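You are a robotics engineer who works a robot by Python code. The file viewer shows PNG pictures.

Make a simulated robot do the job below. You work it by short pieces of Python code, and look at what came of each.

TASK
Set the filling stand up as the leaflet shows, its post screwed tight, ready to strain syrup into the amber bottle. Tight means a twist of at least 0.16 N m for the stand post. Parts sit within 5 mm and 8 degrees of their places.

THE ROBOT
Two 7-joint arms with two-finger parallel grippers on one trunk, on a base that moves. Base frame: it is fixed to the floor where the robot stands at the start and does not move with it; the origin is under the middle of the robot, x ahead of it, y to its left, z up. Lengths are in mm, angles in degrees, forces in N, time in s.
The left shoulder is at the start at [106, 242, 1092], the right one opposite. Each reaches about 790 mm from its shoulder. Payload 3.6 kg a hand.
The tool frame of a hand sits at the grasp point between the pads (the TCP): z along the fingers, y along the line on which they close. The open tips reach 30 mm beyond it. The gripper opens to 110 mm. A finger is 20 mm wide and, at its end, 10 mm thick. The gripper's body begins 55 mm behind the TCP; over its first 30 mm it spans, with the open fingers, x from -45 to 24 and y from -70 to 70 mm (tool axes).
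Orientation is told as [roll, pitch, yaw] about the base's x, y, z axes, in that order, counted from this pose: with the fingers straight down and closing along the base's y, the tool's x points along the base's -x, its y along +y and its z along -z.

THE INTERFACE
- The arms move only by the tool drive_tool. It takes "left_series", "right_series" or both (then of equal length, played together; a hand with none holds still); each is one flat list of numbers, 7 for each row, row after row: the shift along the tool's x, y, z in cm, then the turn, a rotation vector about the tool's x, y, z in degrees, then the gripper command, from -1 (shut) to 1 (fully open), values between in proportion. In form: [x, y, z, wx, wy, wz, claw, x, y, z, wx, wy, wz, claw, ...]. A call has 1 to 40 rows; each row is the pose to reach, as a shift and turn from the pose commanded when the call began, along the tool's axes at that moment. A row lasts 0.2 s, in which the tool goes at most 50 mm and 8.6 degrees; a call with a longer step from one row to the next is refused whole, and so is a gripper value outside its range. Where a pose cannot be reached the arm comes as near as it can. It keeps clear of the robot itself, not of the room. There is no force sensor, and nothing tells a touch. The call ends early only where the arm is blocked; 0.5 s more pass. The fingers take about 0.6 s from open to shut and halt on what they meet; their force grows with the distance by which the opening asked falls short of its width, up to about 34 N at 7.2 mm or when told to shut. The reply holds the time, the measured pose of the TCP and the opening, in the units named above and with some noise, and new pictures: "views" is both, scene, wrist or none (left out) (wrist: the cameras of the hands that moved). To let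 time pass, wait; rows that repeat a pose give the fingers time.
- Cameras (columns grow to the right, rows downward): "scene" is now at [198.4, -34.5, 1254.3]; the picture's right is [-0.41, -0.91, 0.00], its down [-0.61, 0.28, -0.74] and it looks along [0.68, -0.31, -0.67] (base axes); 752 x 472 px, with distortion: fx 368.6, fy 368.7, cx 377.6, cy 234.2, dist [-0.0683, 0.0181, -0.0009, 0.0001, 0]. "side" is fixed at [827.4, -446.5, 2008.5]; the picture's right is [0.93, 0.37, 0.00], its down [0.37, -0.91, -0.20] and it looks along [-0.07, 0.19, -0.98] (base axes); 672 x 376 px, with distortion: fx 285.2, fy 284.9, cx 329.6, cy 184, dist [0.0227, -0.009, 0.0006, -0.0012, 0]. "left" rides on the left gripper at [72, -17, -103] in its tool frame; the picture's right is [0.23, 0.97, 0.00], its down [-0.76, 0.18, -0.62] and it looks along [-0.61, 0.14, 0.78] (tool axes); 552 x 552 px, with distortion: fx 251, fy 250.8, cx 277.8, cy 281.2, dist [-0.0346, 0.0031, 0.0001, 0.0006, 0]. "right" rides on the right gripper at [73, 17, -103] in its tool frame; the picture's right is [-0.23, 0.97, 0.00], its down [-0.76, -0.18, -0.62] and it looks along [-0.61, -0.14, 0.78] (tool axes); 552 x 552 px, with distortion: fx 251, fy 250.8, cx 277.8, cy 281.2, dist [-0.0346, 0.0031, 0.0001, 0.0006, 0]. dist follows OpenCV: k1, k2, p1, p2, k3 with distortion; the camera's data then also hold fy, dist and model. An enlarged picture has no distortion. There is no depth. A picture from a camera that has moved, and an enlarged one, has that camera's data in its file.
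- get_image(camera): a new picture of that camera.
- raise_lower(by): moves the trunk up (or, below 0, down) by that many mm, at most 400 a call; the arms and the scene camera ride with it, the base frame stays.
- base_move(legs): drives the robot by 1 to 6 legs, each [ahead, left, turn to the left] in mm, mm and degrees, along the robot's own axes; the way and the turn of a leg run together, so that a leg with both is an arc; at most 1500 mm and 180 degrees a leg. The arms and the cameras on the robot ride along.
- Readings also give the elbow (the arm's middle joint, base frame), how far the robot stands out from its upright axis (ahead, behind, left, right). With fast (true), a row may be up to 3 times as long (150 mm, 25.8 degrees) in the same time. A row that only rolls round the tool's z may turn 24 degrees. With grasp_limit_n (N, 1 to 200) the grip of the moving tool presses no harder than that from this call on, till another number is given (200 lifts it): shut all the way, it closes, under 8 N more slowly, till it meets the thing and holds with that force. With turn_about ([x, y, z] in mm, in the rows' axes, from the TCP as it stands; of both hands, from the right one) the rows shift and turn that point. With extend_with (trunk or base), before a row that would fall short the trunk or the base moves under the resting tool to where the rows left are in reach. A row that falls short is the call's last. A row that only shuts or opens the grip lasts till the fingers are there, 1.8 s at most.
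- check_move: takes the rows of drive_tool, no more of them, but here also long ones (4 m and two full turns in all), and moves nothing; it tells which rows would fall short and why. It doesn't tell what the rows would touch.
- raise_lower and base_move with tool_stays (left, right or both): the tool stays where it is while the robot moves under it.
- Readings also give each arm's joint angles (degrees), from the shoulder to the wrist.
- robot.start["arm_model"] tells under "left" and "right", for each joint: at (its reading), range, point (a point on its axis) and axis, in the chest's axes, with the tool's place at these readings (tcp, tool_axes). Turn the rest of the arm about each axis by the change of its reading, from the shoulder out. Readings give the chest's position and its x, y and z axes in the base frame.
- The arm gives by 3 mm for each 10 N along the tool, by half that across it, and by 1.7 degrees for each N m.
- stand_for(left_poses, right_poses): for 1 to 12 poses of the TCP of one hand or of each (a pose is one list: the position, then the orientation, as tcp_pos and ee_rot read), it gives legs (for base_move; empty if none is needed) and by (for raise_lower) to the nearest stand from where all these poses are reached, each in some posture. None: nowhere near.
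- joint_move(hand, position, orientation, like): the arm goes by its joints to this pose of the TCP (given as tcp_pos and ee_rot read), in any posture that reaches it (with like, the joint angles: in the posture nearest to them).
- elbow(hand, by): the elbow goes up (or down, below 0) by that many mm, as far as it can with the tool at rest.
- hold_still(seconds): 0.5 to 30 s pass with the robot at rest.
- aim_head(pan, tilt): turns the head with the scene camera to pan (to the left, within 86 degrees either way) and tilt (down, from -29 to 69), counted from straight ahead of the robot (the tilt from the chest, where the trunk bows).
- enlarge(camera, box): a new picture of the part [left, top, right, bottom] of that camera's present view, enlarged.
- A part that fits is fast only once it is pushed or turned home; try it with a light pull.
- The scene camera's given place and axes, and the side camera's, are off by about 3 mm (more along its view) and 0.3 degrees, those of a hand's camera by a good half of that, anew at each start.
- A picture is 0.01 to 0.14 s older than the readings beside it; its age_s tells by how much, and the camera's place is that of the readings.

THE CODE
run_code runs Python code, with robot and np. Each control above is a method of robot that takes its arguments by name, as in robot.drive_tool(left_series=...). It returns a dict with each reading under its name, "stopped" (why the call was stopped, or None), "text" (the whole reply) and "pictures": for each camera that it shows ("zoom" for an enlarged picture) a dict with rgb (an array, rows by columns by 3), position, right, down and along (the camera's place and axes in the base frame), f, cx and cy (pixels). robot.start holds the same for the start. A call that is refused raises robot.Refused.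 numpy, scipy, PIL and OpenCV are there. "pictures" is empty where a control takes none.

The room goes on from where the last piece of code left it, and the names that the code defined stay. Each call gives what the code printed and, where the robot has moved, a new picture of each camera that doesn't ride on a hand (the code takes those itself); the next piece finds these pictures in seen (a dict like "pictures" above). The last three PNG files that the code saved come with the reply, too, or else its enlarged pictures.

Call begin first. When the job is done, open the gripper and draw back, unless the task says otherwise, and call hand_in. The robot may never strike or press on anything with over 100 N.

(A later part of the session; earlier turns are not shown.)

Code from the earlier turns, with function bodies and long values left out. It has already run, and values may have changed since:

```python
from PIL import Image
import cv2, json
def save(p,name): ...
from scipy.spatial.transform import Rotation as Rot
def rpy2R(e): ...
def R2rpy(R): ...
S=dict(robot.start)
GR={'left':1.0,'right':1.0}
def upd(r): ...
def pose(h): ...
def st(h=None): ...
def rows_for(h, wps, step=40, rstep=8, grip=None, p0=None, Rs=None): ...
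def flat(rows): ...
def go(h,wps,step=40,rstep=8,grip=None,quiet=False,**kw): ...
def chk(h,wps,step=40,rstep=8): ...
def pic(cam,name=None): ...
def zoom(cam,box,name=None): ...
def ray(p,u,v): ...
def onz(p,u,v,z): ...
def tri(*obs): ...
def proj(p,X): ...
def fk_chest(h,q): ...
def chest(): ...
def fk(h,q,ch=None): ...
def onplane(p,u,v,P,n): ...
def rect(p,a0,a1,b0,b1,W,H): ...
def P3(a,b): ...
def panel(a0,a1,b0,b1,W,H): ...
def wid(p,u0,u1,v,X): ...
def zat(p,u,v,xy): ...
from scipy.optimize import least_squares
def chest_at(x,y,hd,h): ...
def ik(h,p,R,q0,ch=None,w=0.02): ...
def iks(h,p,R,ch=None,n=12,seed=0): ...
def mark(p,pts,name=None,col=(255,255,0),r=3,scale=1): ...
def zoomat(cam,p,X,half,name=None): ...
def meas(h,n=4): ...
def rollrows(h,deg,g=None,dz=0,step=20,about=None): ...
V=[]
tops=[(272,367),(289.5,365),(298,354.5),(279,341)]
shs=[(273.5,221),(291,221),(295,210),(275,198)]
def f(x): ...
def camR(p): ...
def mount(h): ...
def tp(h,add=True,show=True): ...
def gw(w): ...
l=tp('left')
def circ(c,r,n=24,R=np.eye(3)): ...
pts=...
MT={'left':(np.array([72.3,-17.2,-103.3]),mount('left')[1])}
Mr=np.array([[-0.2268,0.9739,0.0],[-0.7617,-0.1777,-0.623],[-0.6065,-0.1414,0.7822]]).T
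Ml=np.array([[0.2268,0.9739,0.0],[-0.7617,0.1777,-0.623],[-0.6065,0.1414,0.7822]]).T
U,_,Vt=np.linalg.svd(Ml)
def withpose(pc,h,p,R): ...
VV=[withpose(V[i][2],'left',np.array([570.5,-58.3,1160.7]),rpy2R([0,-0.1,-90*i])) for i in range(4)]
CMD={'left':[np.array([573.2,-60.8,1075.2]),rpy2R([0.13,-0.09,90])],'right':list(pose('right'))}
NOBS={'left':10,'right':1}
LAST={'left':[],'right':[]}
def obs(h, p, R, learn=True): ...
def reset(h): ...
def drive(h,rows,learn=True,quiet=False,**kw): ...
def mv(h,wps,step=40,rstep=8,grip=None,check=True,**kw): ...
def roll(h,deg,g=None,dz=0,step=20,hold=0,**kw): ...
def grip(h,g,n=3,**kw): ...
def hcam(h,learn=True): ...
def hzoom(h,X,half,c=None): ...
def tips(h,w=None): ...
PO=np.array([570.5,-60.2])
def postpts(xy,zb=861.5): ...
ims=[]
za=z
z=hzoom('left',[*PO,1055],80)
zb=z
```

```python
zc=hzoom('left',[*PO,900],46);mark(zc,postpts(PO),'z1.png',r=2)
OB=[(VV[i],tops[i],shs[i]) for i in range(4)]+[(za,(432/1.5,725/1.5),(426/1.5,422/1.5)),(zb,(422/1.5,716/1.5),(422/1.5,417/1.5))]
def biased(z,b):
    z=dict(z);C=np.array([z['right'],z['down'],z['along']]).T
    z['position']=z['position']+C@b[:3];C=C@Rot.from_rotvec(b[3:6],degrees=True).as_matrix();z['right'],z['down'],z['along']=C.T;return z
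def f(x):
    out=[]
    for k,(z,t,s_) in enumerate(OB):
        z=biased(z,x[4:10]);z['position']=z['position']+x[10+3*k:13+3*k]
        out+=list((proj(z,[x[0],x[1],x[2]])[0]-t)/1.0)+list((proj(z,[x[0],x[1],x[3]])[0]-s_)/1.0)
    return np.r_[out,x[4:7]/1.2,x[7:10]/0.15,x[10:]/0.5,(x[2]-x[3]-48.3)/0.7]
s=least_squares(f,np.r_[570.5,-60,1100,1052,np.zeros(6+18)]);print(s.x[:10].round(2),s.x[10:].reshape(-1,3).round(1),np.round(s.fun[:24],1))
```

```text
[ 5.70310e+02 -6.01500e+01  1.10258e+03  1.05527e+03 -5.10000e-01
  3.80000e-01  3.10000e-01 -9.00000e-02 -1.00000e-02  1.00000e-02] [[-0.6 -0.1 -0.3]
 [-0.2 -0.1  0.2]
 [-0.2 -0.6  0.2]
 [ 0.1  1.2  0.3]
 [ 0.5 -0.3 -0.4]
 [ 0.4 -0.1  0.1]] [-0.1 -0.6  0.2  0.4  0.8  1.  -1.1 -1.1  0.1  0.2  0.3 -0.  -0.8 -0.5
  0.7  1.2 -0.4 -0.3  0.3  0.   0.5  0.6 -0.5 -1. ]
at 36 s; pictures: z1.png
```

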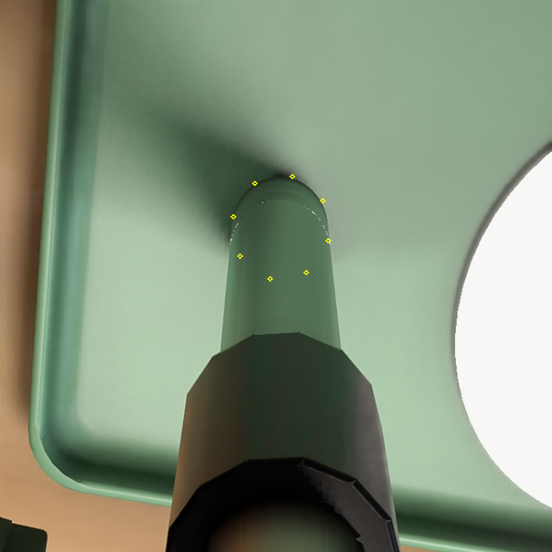

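```python
b=s.x[4:10].copy();MT0=dict(MT)
t,M=MT0['left'];MTB={'left':(t+M@b[:3],M@Rot.from_rotvec(b[3:6],degrees=True).as_matrix()),'right':MT0['right']}
def withpose(pc,h,p,R):
    z=dict(pc);t,M=MTB[h];C=R@M;z['position']=p+R@t;z['right'],z['down'],z['along']=C.T;return z
PO=np.array([570.4,-60.2])
mv('left',[([*PO,1053],[0,0,180],gw(32)),(None,None)],step=10)
z=hzoom('left',[*PO,1020],110);mark(z,tips('left'),'z1.png',r=2)
grip('left',-1,n=6,grasp_limit_n=6)
grip('left',-1,n=3,grasp_limit_n=200)
z=hzoom('left',[*PO,1020],110);mark(z,tips('left'),'z2.png',r=2);
```

```text
left cmd [ 570.4  -60.1 1052.9] [  0.  -0. 180.] read-cmd [-0.2  1.7 -0.8] [-0.   0.1  0. ] w 32.1 q [ 108.   16.  -92.  113.  132. -105.  -38.] t 37.6
left cmd [ 570.3  -59.9 1052.9] [   0.   -0. -180.] read-cmd [-0.   1.1 -0.7] [-0.09  0.08 -0.01] w 18.7 q [ 108.   16.  -92.  113.  132. -105.  -39.] t 39.7
left cmd [ 570.3  -59.9 1052.8] [   0.   -0. -180.] read-cmd [ 0.4  1.1 -0.7] [-0.09  0.28 -0.11] w 18.8 q [ 108.   16.  -92.  113.  132. -105.  -39.] t 40.4
at 40 s; pictures: scene, side, z1.png, z2.png
```

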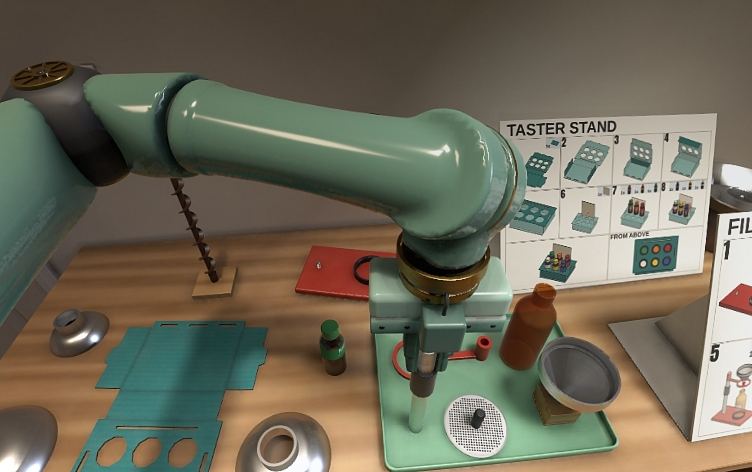

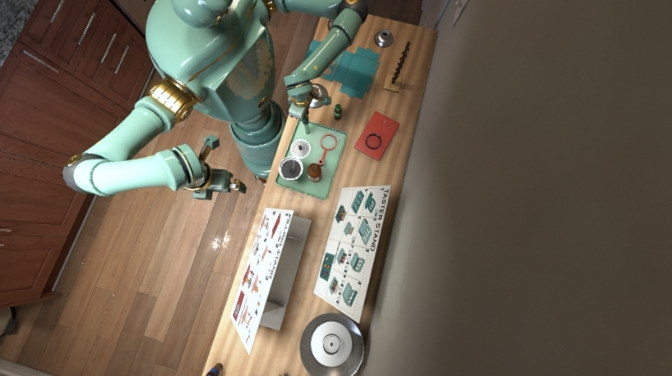

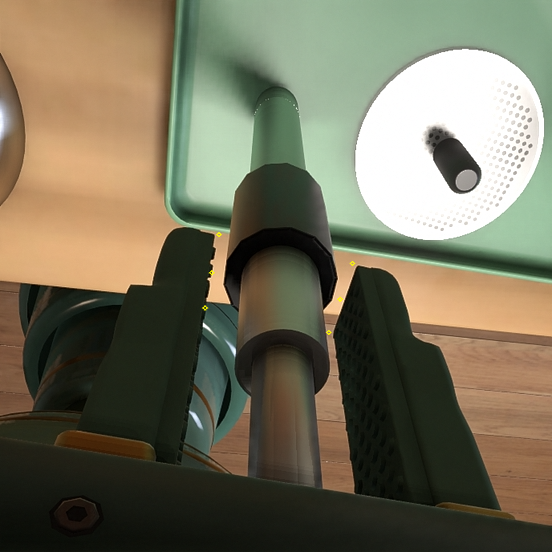

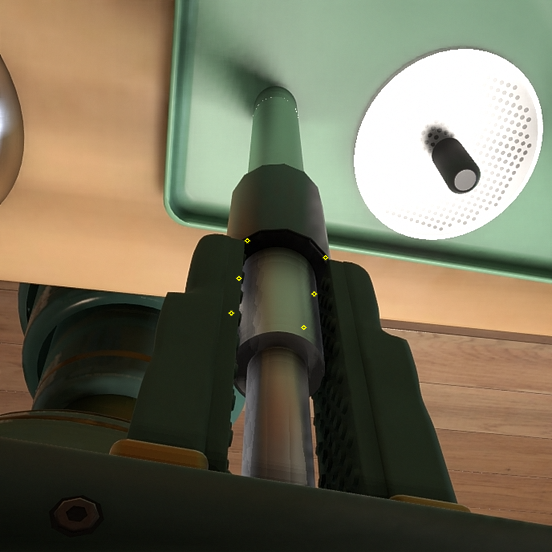

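```python
mv('left',[([570.4,-60,1075],None)],step=10)
mv('left',[([570.4,-60,1150],None)],step=25)
mv('left',[([720,-30,1150],[0,0,-130]),([857,102,1130],[0,0,-60])],step=30,rstep=7)
z=hzoom('left',[857,102,915],60);mark(z,[[857,102,889],[857,102,941]],'z1.png',r=2)
sc=pic('scene');z=zoomat('scene',sc,[857,102,920],45,'z2.png')
```

```text
left cmd [ 570.4  -60.  1075. ] [ 0.0e+00 -1.0e-01  1.8e+02] read-cmd [-0.1  0.1 -0.6] [-0.08  0.15 -0.1 ] w 18.8 q [ 111.   16.  -91.  112.  136. -106.  -39.] t 41.4
left cmd [ 570.3  -60.  1150.1] [ 0.0e+00 -1.0e-01  1.8e+02] read-cmd [-1.8 -0.1  0.9] [-0.18  0.24  0.01] w 18.8 q [ 121.   16.  -88.  107.  150. -111.  -40.] t 42.6
left cmd [ 856.9  102.1 1130. ] [ -0.  -0. -60.] read-cmd [-1.5  1.2  0. ] [-0.14  0.04 -0.2 ] w 18.8 q [ 119.   23. -113.   55.  150. -110.   15.] t 47.0
at 47 s; pictures: scene, side, z1.png, z2.png
```

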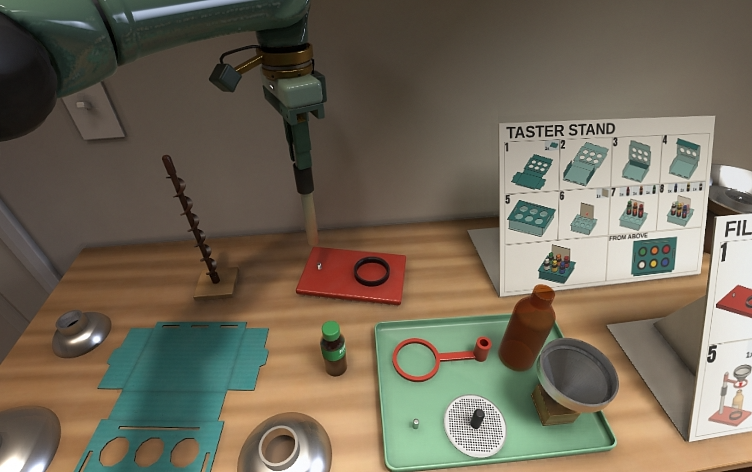

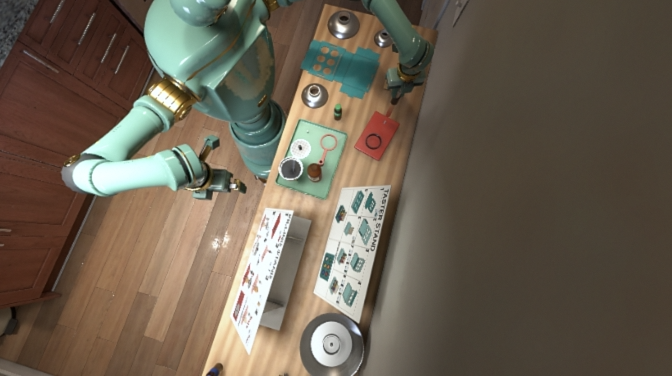

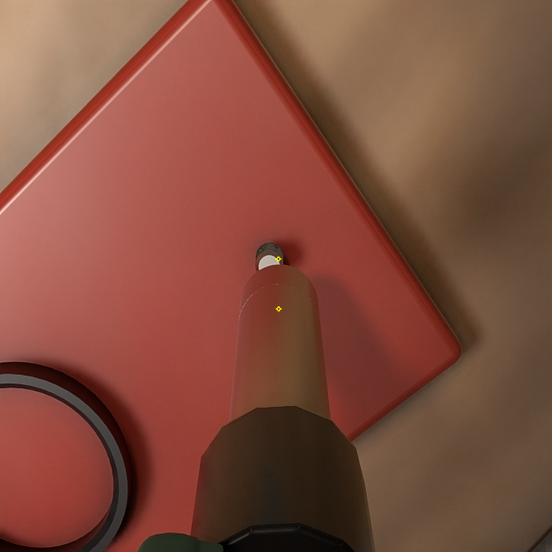

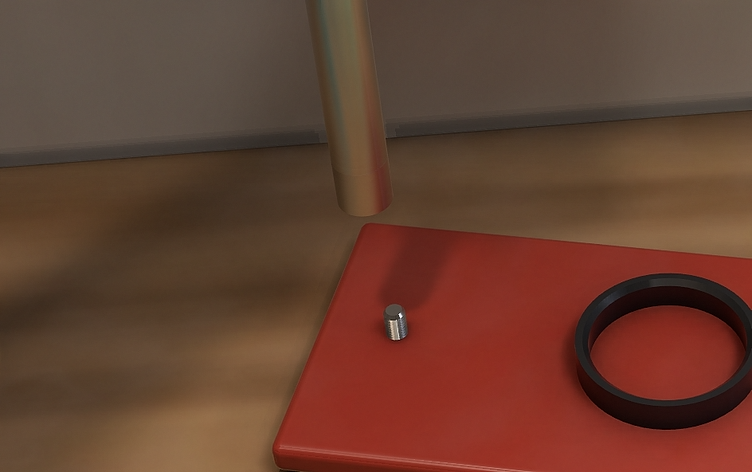

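```python
mv('left',[([857,102,1155],None)],step=15)
W=[];SC=[]
for d in(90,-90,-90):
    roll('left',d,hold=1)
    z=hzoom('left',[857,102,915],46);W.append((z,CMD['left'][0].copy(),CMD['left'][1].copy()))
    SC.append(zoomat('scene',sc,[857,102,930],45))
Image.fromarray(np.hstack([mark(w[0],[[857,102,889],w[1]+w[2]@[0,0,189]],r=2) for w in W])).save('z1.png')
Image.fromarray(np.hstack([s_['rgb'][:,230:530] for s_ in SC])).save('z2.png')
```

```text
left cmd [ 856.9  102.  1155. ] [ -0.  -0. -60.] read-cmd [-1.3  0.3 -0.7] [-0.12  0.03 -0.27] w 18.8 q [ 121.   23. -112.   53.  153. -115.   17.] t 48.6
left cmd [ 857.   102.1 1155. ] [   0.   -0. -150.] read-cmd [0.7 0.7 0.8] [-0.24  0.07  0.05] w 18.8 q [ 111.   24.  -86.   52.  142. -132.  -61.] t 50.1
left cmd [ 857.   102.2 1155.1] [ -0.   -0.  -60.1] read-cmd [0.2 0.8 0.6] [ 0.07 -0.24 -0.15] w 18.8 q [ 119.   23. -107.   52.  150. -118.   19.] t 51.8
left cmd [ 857.1  102.3 1155.2] [-0.   0.  29.9] read-cmd [0.5 0.5 0.2] [ 0.1  -0.08 -0.03] w 18.8 q [ 123.   22. -113.   53.  154. -115.  107.] t 53.1
at 53 s; pictures: scene, side, z1.png, z2.png
```

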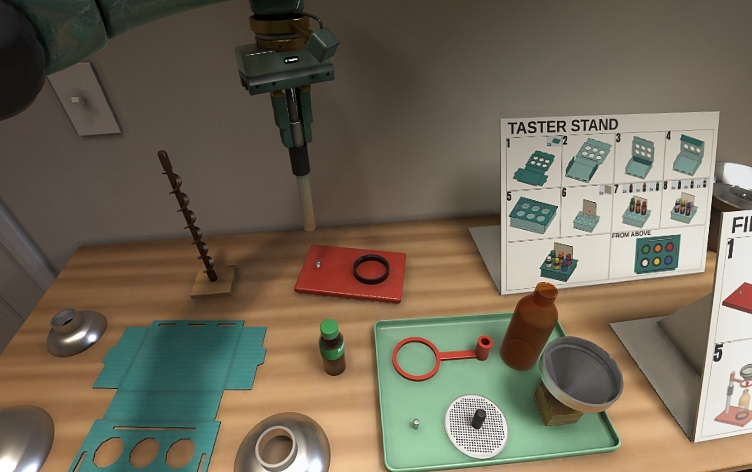

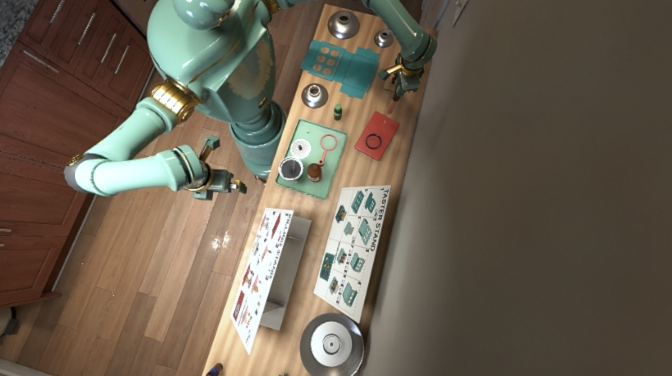

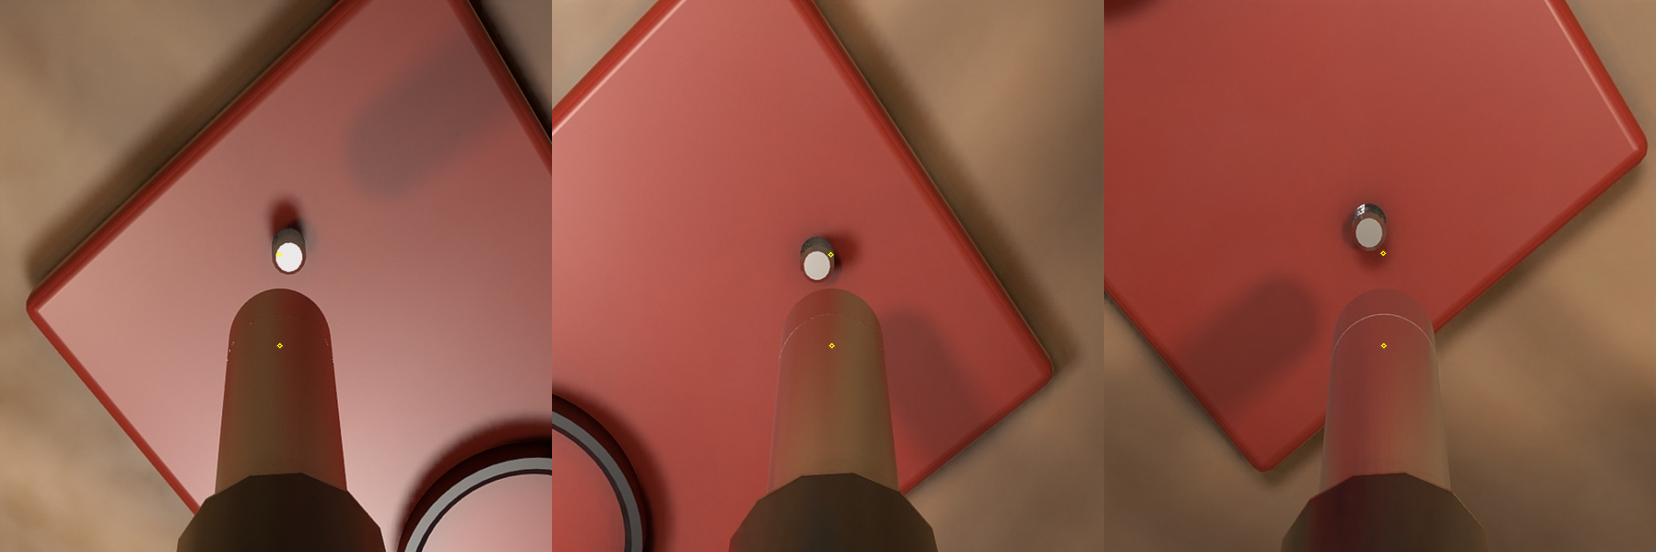

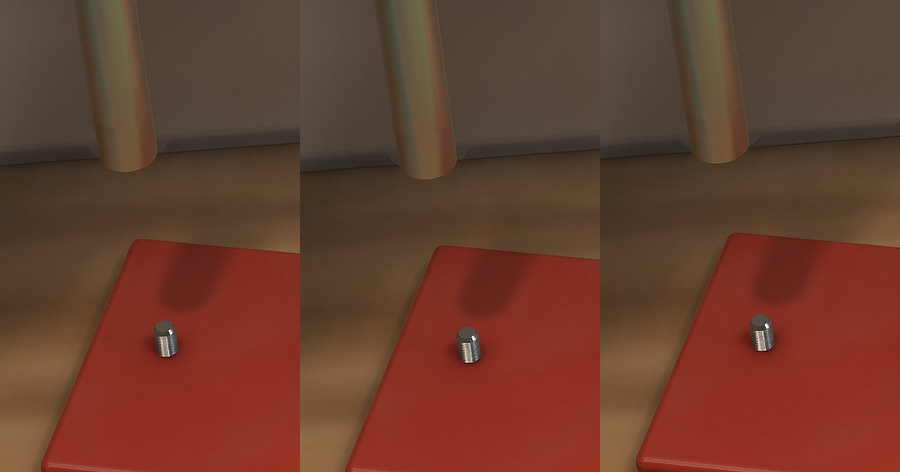

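```python
so=[(289,257),(265,265),(265,232.5)]
X,e=tri(*[(W[i][0],*so[i]) for i in range(3)]);print(X,e)
for i in range(3): print(onz(W[i][0],*so[i],889).round(1))
ST=X.copy()
rows=rollrows('left',-60);print(robot.check_move(left_series=flat(rows))['text'])
```

```text
[857.2  97.9 881.6] [0.9 0.8 0.1]
[858.2  99.8 889. ]
[856.3  98.3 889. ]
[856.1  96.9 889. ]
every row is in reach
at 53 s; pictures: scene, side
```

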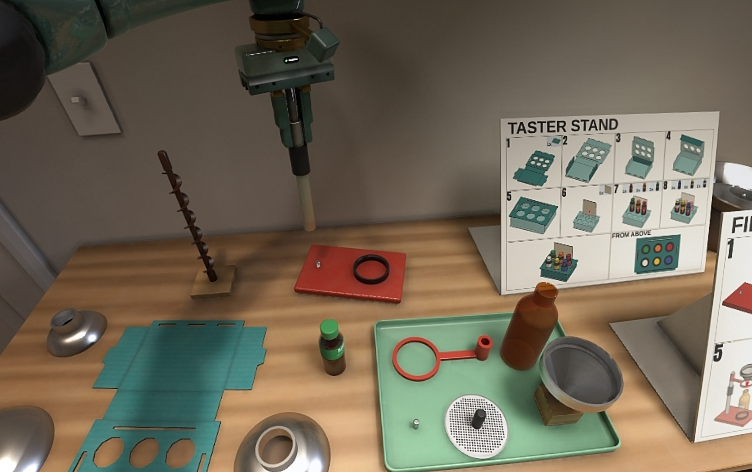

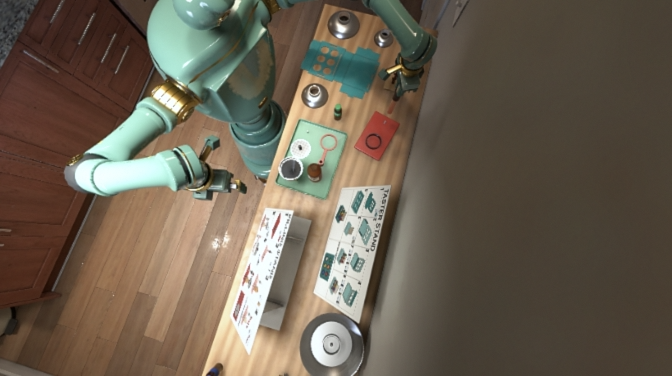

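```python
sd=pic('side');SD0=zoomat('side',sd,[857,102,900],31)
roll('left',-55)
mv('left',[([857.1,98.2,1110],[0,0,85]),([857.1,98.2,1086],[0,0,85]),(None,None)],step=15)
sc=pic('scene');A=zoomat('scene',sc,[857,100,900],39);B=zoomat('side',sd,[857,102,900],31)
def crop(p,X,h,s):
    u,v=proj(p,X)[0];u=int(round(u));v=int(round(v));H,W_=p['rgb'].shape[:2]
    u=np.clip(u,h,W_-h);v=np.clip(v,h,H-h)
    q=dict(p);q['rgb']=cv2.resize(p['rgb'][v-h:v+h,u-h:u+h],None,fx=s,fy=s,interpolation=cv2.INTER_CUBIC)
    q['f']=p['f']*s;q['cx']=(p['cx']-(u-h)+.5)*s-.5;q['cy']=(p['cy']-(v-h)+.5)*s-.5
    if 'fy' in p:q['fy']=p['fy']*s
    return q
a=crop(A,[857,100,900],100,3);b0=crop(SD0,[857,102,895],60,5);b1=crop(B,[857,102,895],60,5)
Image.fromarray(np.hstack([a['rgb'],b0['rgb'],b1['rgb']])).save('z1.png')
```

```text
left cmd [ 857.   102.5 1155.3] [-0.   0.  84.9] read-cmd [-2.   1.6  0. ] [-0.07 -0.06 -0.02] w 18.8 q [ 125.   21. -120.   53.  158. -111.  159.] t 54.1
left cmd [ 857.1   98.3 1086. ] [-0.  0. 85.] read-cmd [0.6 1.1 0.5] [-0.01 -0.1  -0.2 ] w 18.8 q [ 119.   23. -119.   58.  149. -101.  157.] t 55.7
at 56 s; pictures: scene, side, z1.png
```

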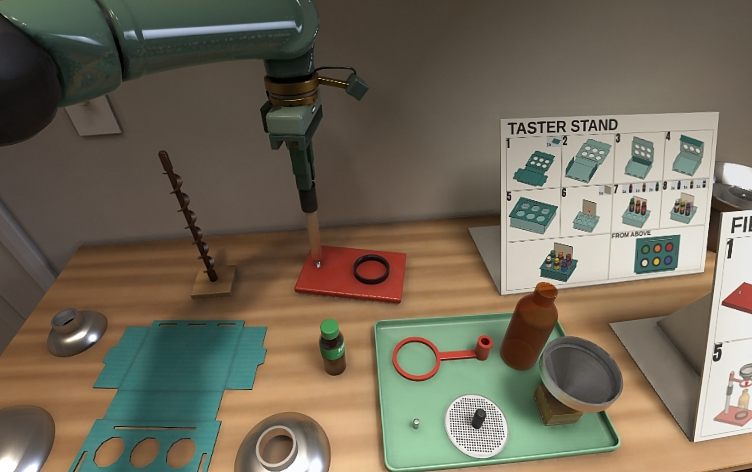

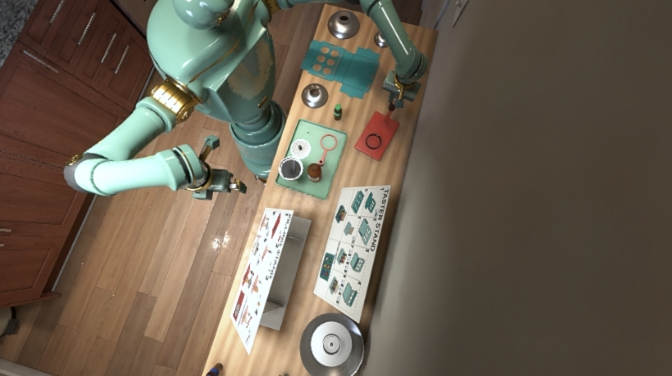

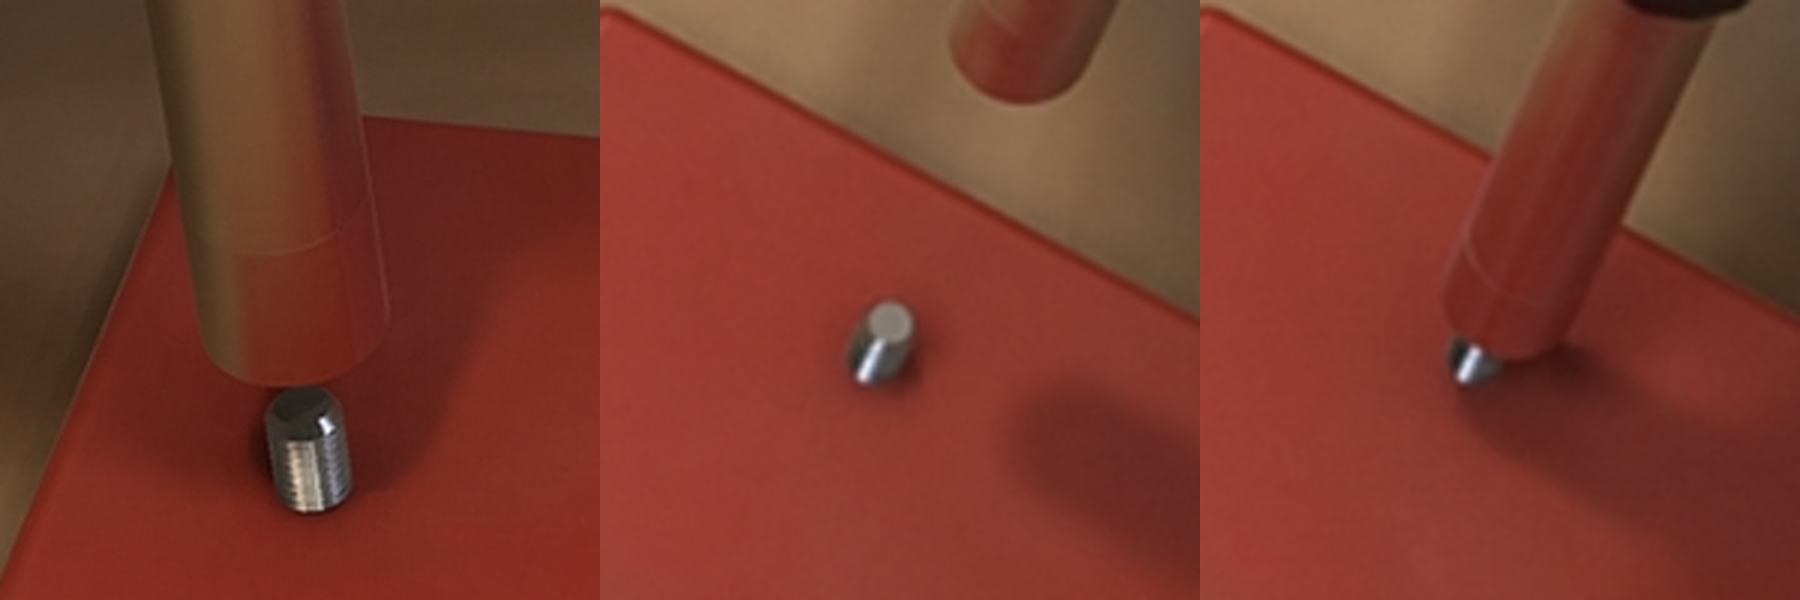

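```python
Xs,e=tri((a,302,409),(b0,289,321));Xp,e2=tri((a,295.5,320),(b1,308,298));print(Xs,e,Xp,e2,Xp-Xs)
def shift(p,X,u,v):
    q=dict(p);d=np.array([u,v])-proj(p,X)[0];q['cx']+=d[0];q['cy']+=d[1];return q
a2=shift(a,Xs,302,409);b2=shift(b1,Xs,289,321)
Xp=tri((a2,295.5,320),(b2,308,298))[0];print(Xp-Xs)
pts=np.vstack([circ(Xp,9.7,16),circ(Xp+[0,0,30],9.7,16)])
Image.fromarray(np.hstack([mark(a2,pts,r=2),mark(b2,pts,r=2)])).save('z1.png')
```

```text
[856.3 102.2 886.2] [1.1 1.1] [857.4 101.4 897.5] [0.6 0.6] [ 1.1 -0.8 11.3]
[ 1.2 -0.8 11.2]
at 56 s; pictures: z1.png
```

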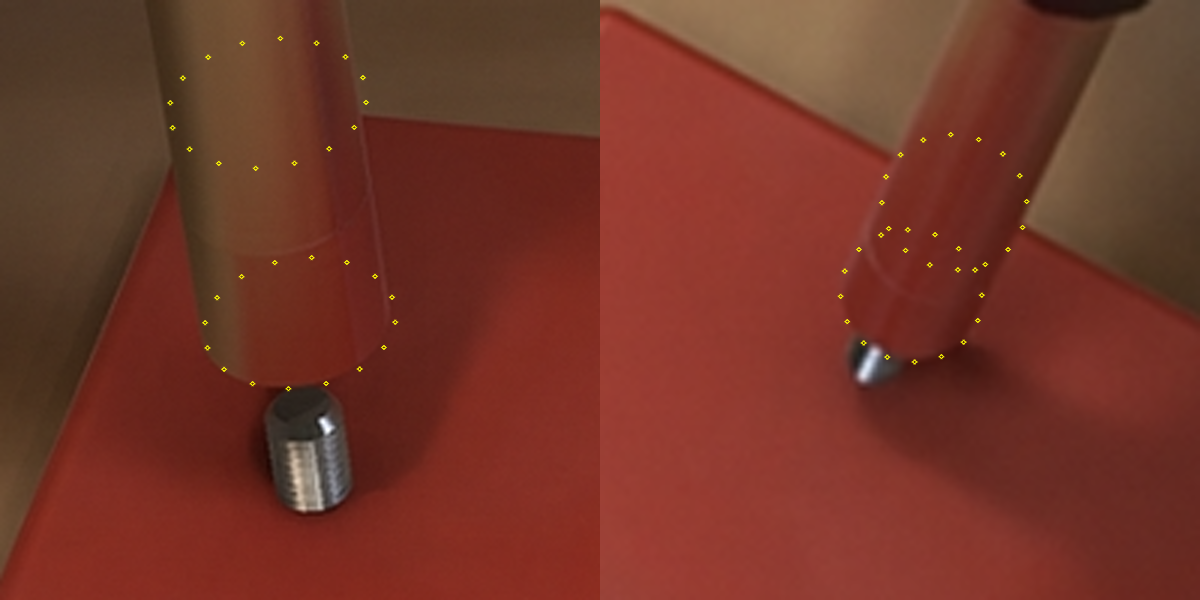

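```python
def rel(h,d,step=10,hold=1,**kw):
    return mv(h,[(CMD[h][0]+np.array(d,float),None)]+[(None,None)]*hold,step=step,**kw)
def look(X=(857,101,892)):
    global sc
    sc=pic('scene');A=zoomat('scene',sc,X,39);B=zoomat('side',sd,[857,102,900],31)
    return crop(A,X,75,3),crop(B,[857,102,895],45,5)
LK=[]
rel('left',[-1.0,0.3,-9]);LK.append(look())
rel('left',[0,0,-4],learn=False);LK.append(look())
def showlk(L,name='z1.png'):
    Image.fromarray(np.vstack([np.hstack([l_[0]['rgb'] for l_ in L]),np.hstack([l_[1]['rgb'] for l_ in L])])).save(name)
showlk(LK)
```

```text
left cmd [ 856.1   98.6 1077.1] [-0.  0. 85.] read-cmd [ 0.1 -0.3  0.3] [-0.01 -0.09 -0.19] w 18.8 q [ 119.   24. -119.   60.  148. -100.  157.] t 56.4
left cmd [ 856.1   98.6 1073.1] [-0.  0. 85.] read-cmd [-0.3  0.6  1.6] [ 0.08 -0.19 -0.17] w 18.8 q [ 119.   24. -119.   60.  147.  -99.  157.] t 56.9
at 57 s; pictures: scene, side, z1.png
```

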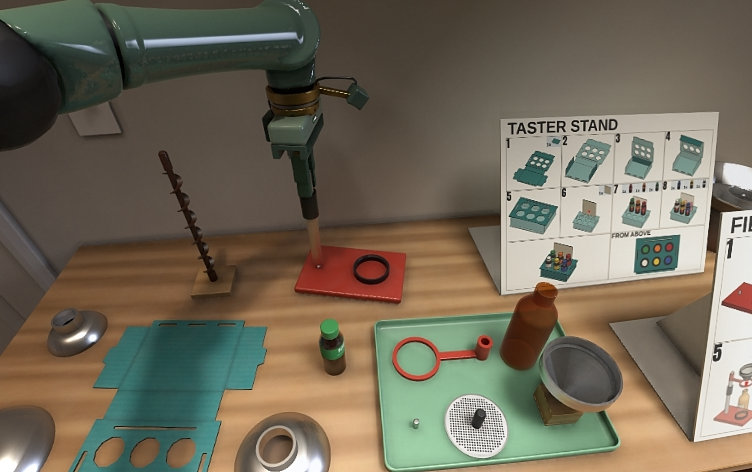

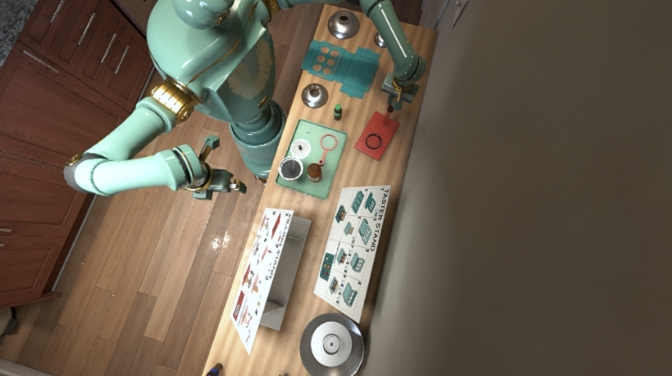

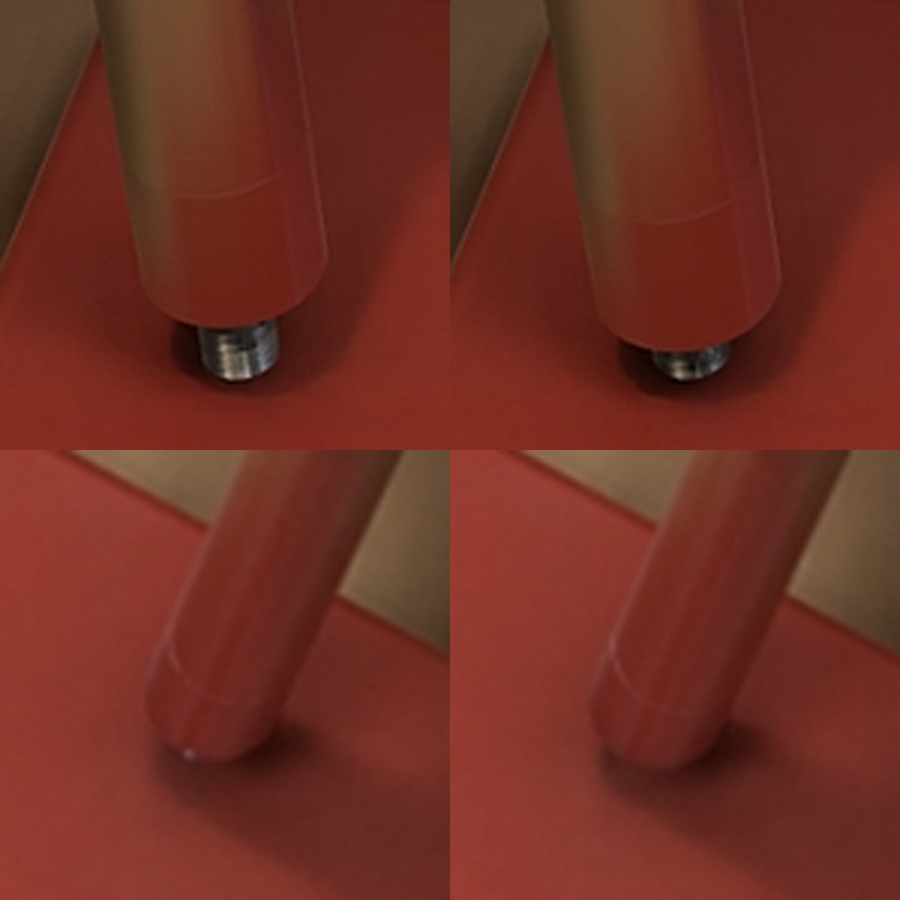

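```python
LK=LK[-1:]
for i in range(2):
    rel('left',[0,0,-2],learn=False);LK.append(look())
showlk(LK)
```

```text
left cmd [ 856.1   98.6 1071.1] [-0.  0. 85.] read-cmd [ 1.  -0.1  0.6] [-0.02 -0.19 -0.07] w 18.8 q [ 118.   24. -120.   60.  147.  -99.  157.] t 57.5
left cmd [ 856.1   98.6 1069.1] [-0.  0. 85.] read-cmd [-1.4 -0.1 -0.5] [ 0.08 -0.19 -0.07] w 18.8 q [ 118.   24. -120.   60.  146.  -98.  157.] t 58.2
at 58 s; pictures: scene, side, z1.png
```

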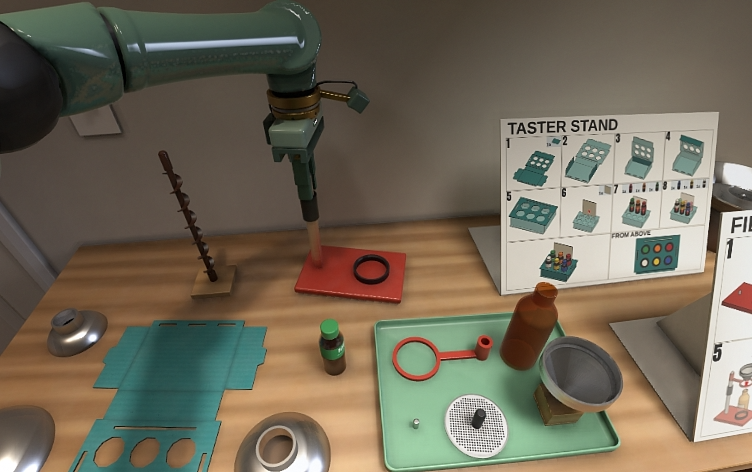

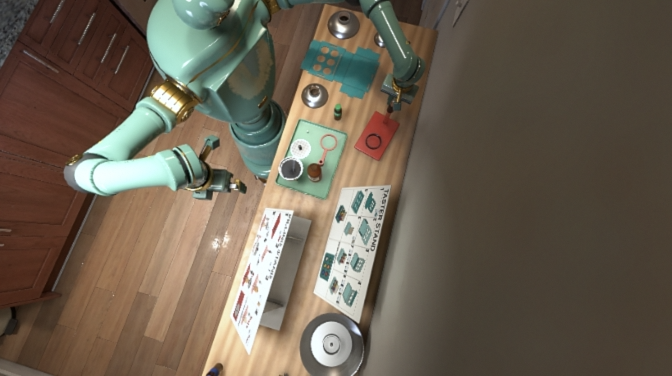

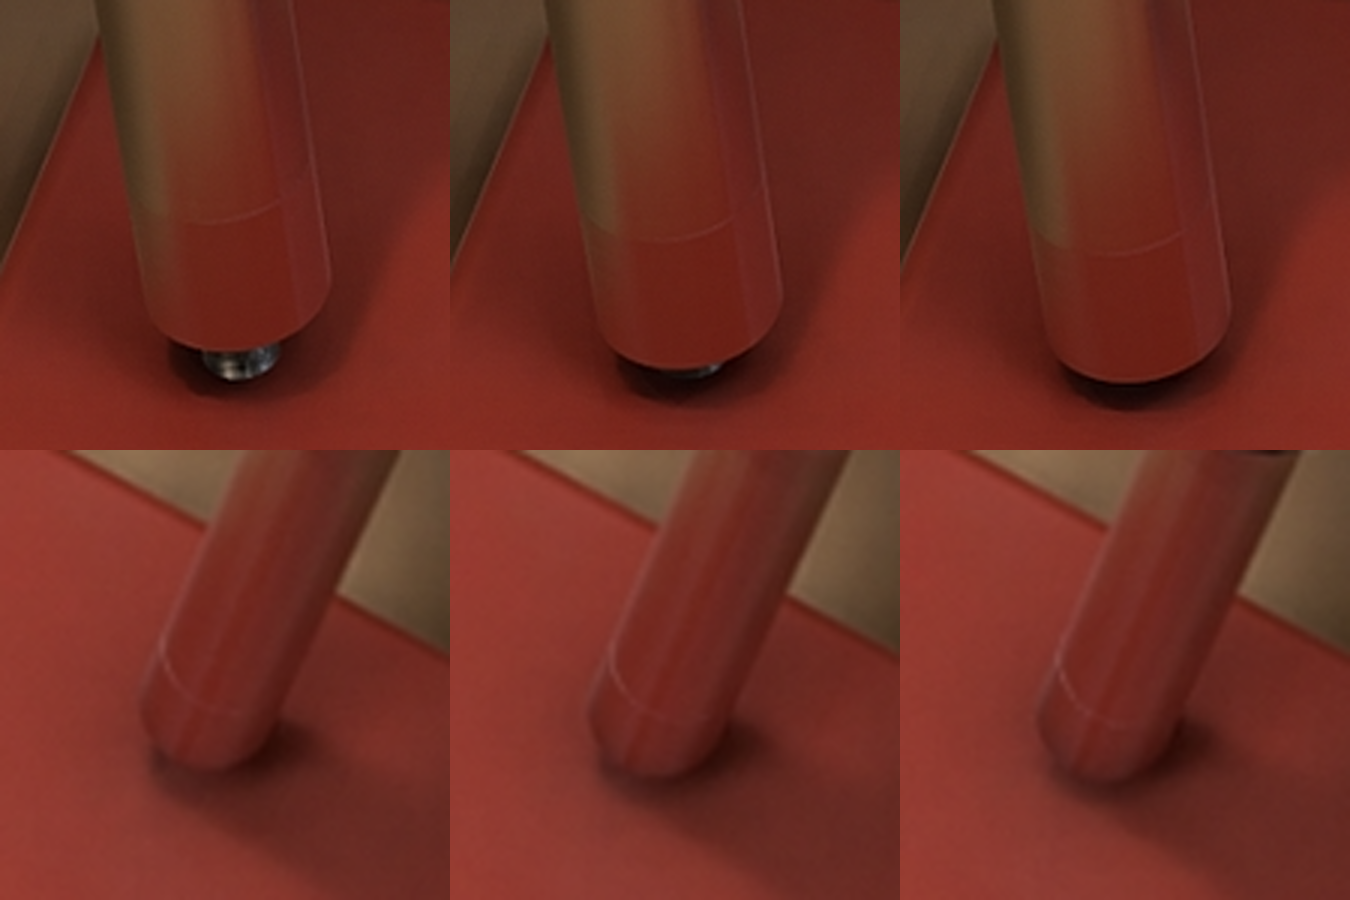

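```python
LK=LK[-1:]
for i in range(2):
    rel('left',[0,0,-1.5],learn=False);LK.append(look())
showlk(LK)
```

```text
left cmd [ 856.1   98.6 1067.6] [-0.  0. 85.] read-cmd [ 0.6 -1.2  1. ] [ 0.09 -0.09 -0.07] w 18.8 q [ 118.   24. -120.   60.  146.  -98.  157.] t 58.8
left cmd [ 856.1   98.6 1066.1] [-0.  0. 85.] read-cmd [ 0.9 -1.2  2.4] [ 0.1   0.   -0.17] w 18.8 q [ 118.   24. -119.   60.  147.  -99.  157.] t 59.2
at 59 s; pictures: scene, side, z1.png
```

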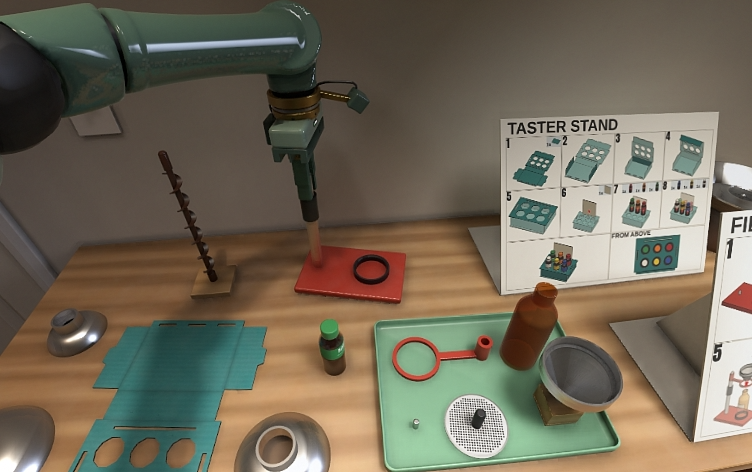

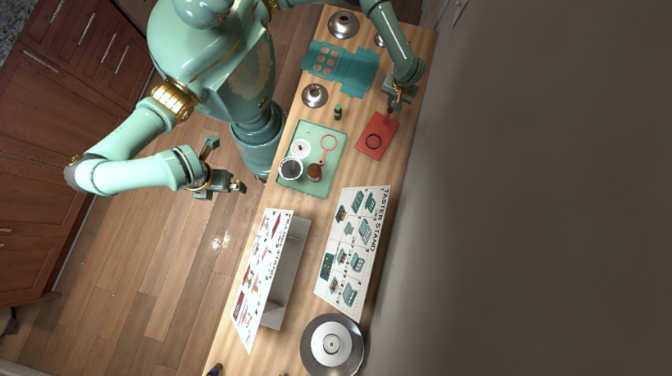

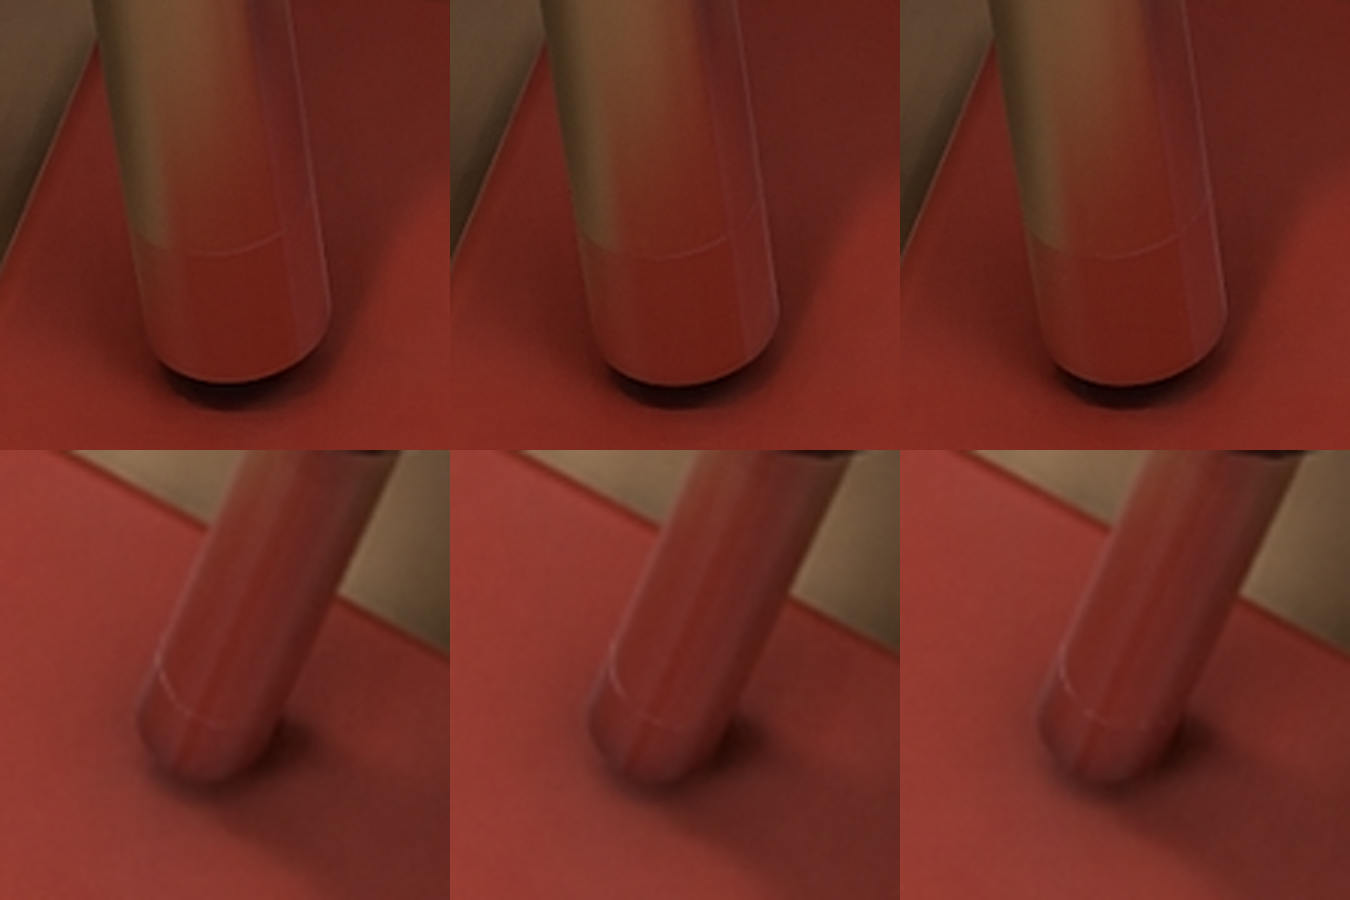

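```python
def basemask(p):
    im=p['rgb'].astype(int);return ((im[...,0]>1.55*im[...,1])&(im[...,0]>1.6*im[...,2])&(im[...,0]>90)).astype(np.uint8)
def mon():
    global sc
    sc=pic('scene');A=zoomat('scene',sc,[857,101,892],39)
    B=zoom('side',[340,105,420,165])
    c=pic('left');H=zoom('left',[228,150,328,250])
    return crop(A,[857,101,892],75,3),B,H
def showmon(L,name='z1.png'):
    r1=np.hstack([l_[0]['rgb'] for l_ in L])
    r2=np.hstack([l_[1]['rgb'][:,100:550] for l_ in L])
    r3=np.hstack([cv2.resize(np.clip(l_[2]['rgb'].astype(float)**0.7*5.3,0,255).astype(np.uint8),(450,450),interpolation=cv2.INTER_AREA) for l_ in L])
    Image.fromarray(np.vstack([r1,r2,r3])).save(name)
MN=[mon()]
print(robot.check_move(left_series=flat(rollrows('left',320)))['text'])
for i in range(3):
    roll('left',100,dz=0.35,step=12,learn=False);MN.append(mon())
showmon(MN)
```

```text
every row is in reach
left cmd [ 856.1   98.6 1065.7] [  0.  -0. -15.] read-cmd [-1.  -1.   2.2] [-0.1   0.04  0.33] w 18.8 q [ 107.   27.  -96.   60.  135. -113.   67.] t 61.4
left cmd [ 856.1   98.6 1065.4] [   0.    0. -115.] read-cmd [1.4 1.4 3.1] [0.   0.01 0.23] w 18.8 q [  98.   26.  -76.   60.  128. -127.  -25.] t 63.5
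left cmd [ 856.1   98.6 1065. ] [ -0.   0. 145.] read-cmd [ 3.2 -0.7  2. ] [ 0.03 -0.13  0.33] w 18.8 q [  88.   23.  -56.   60.  123. -144. -115.] t 65.6
at 66 s; pictures: scene, side, z1.png
```

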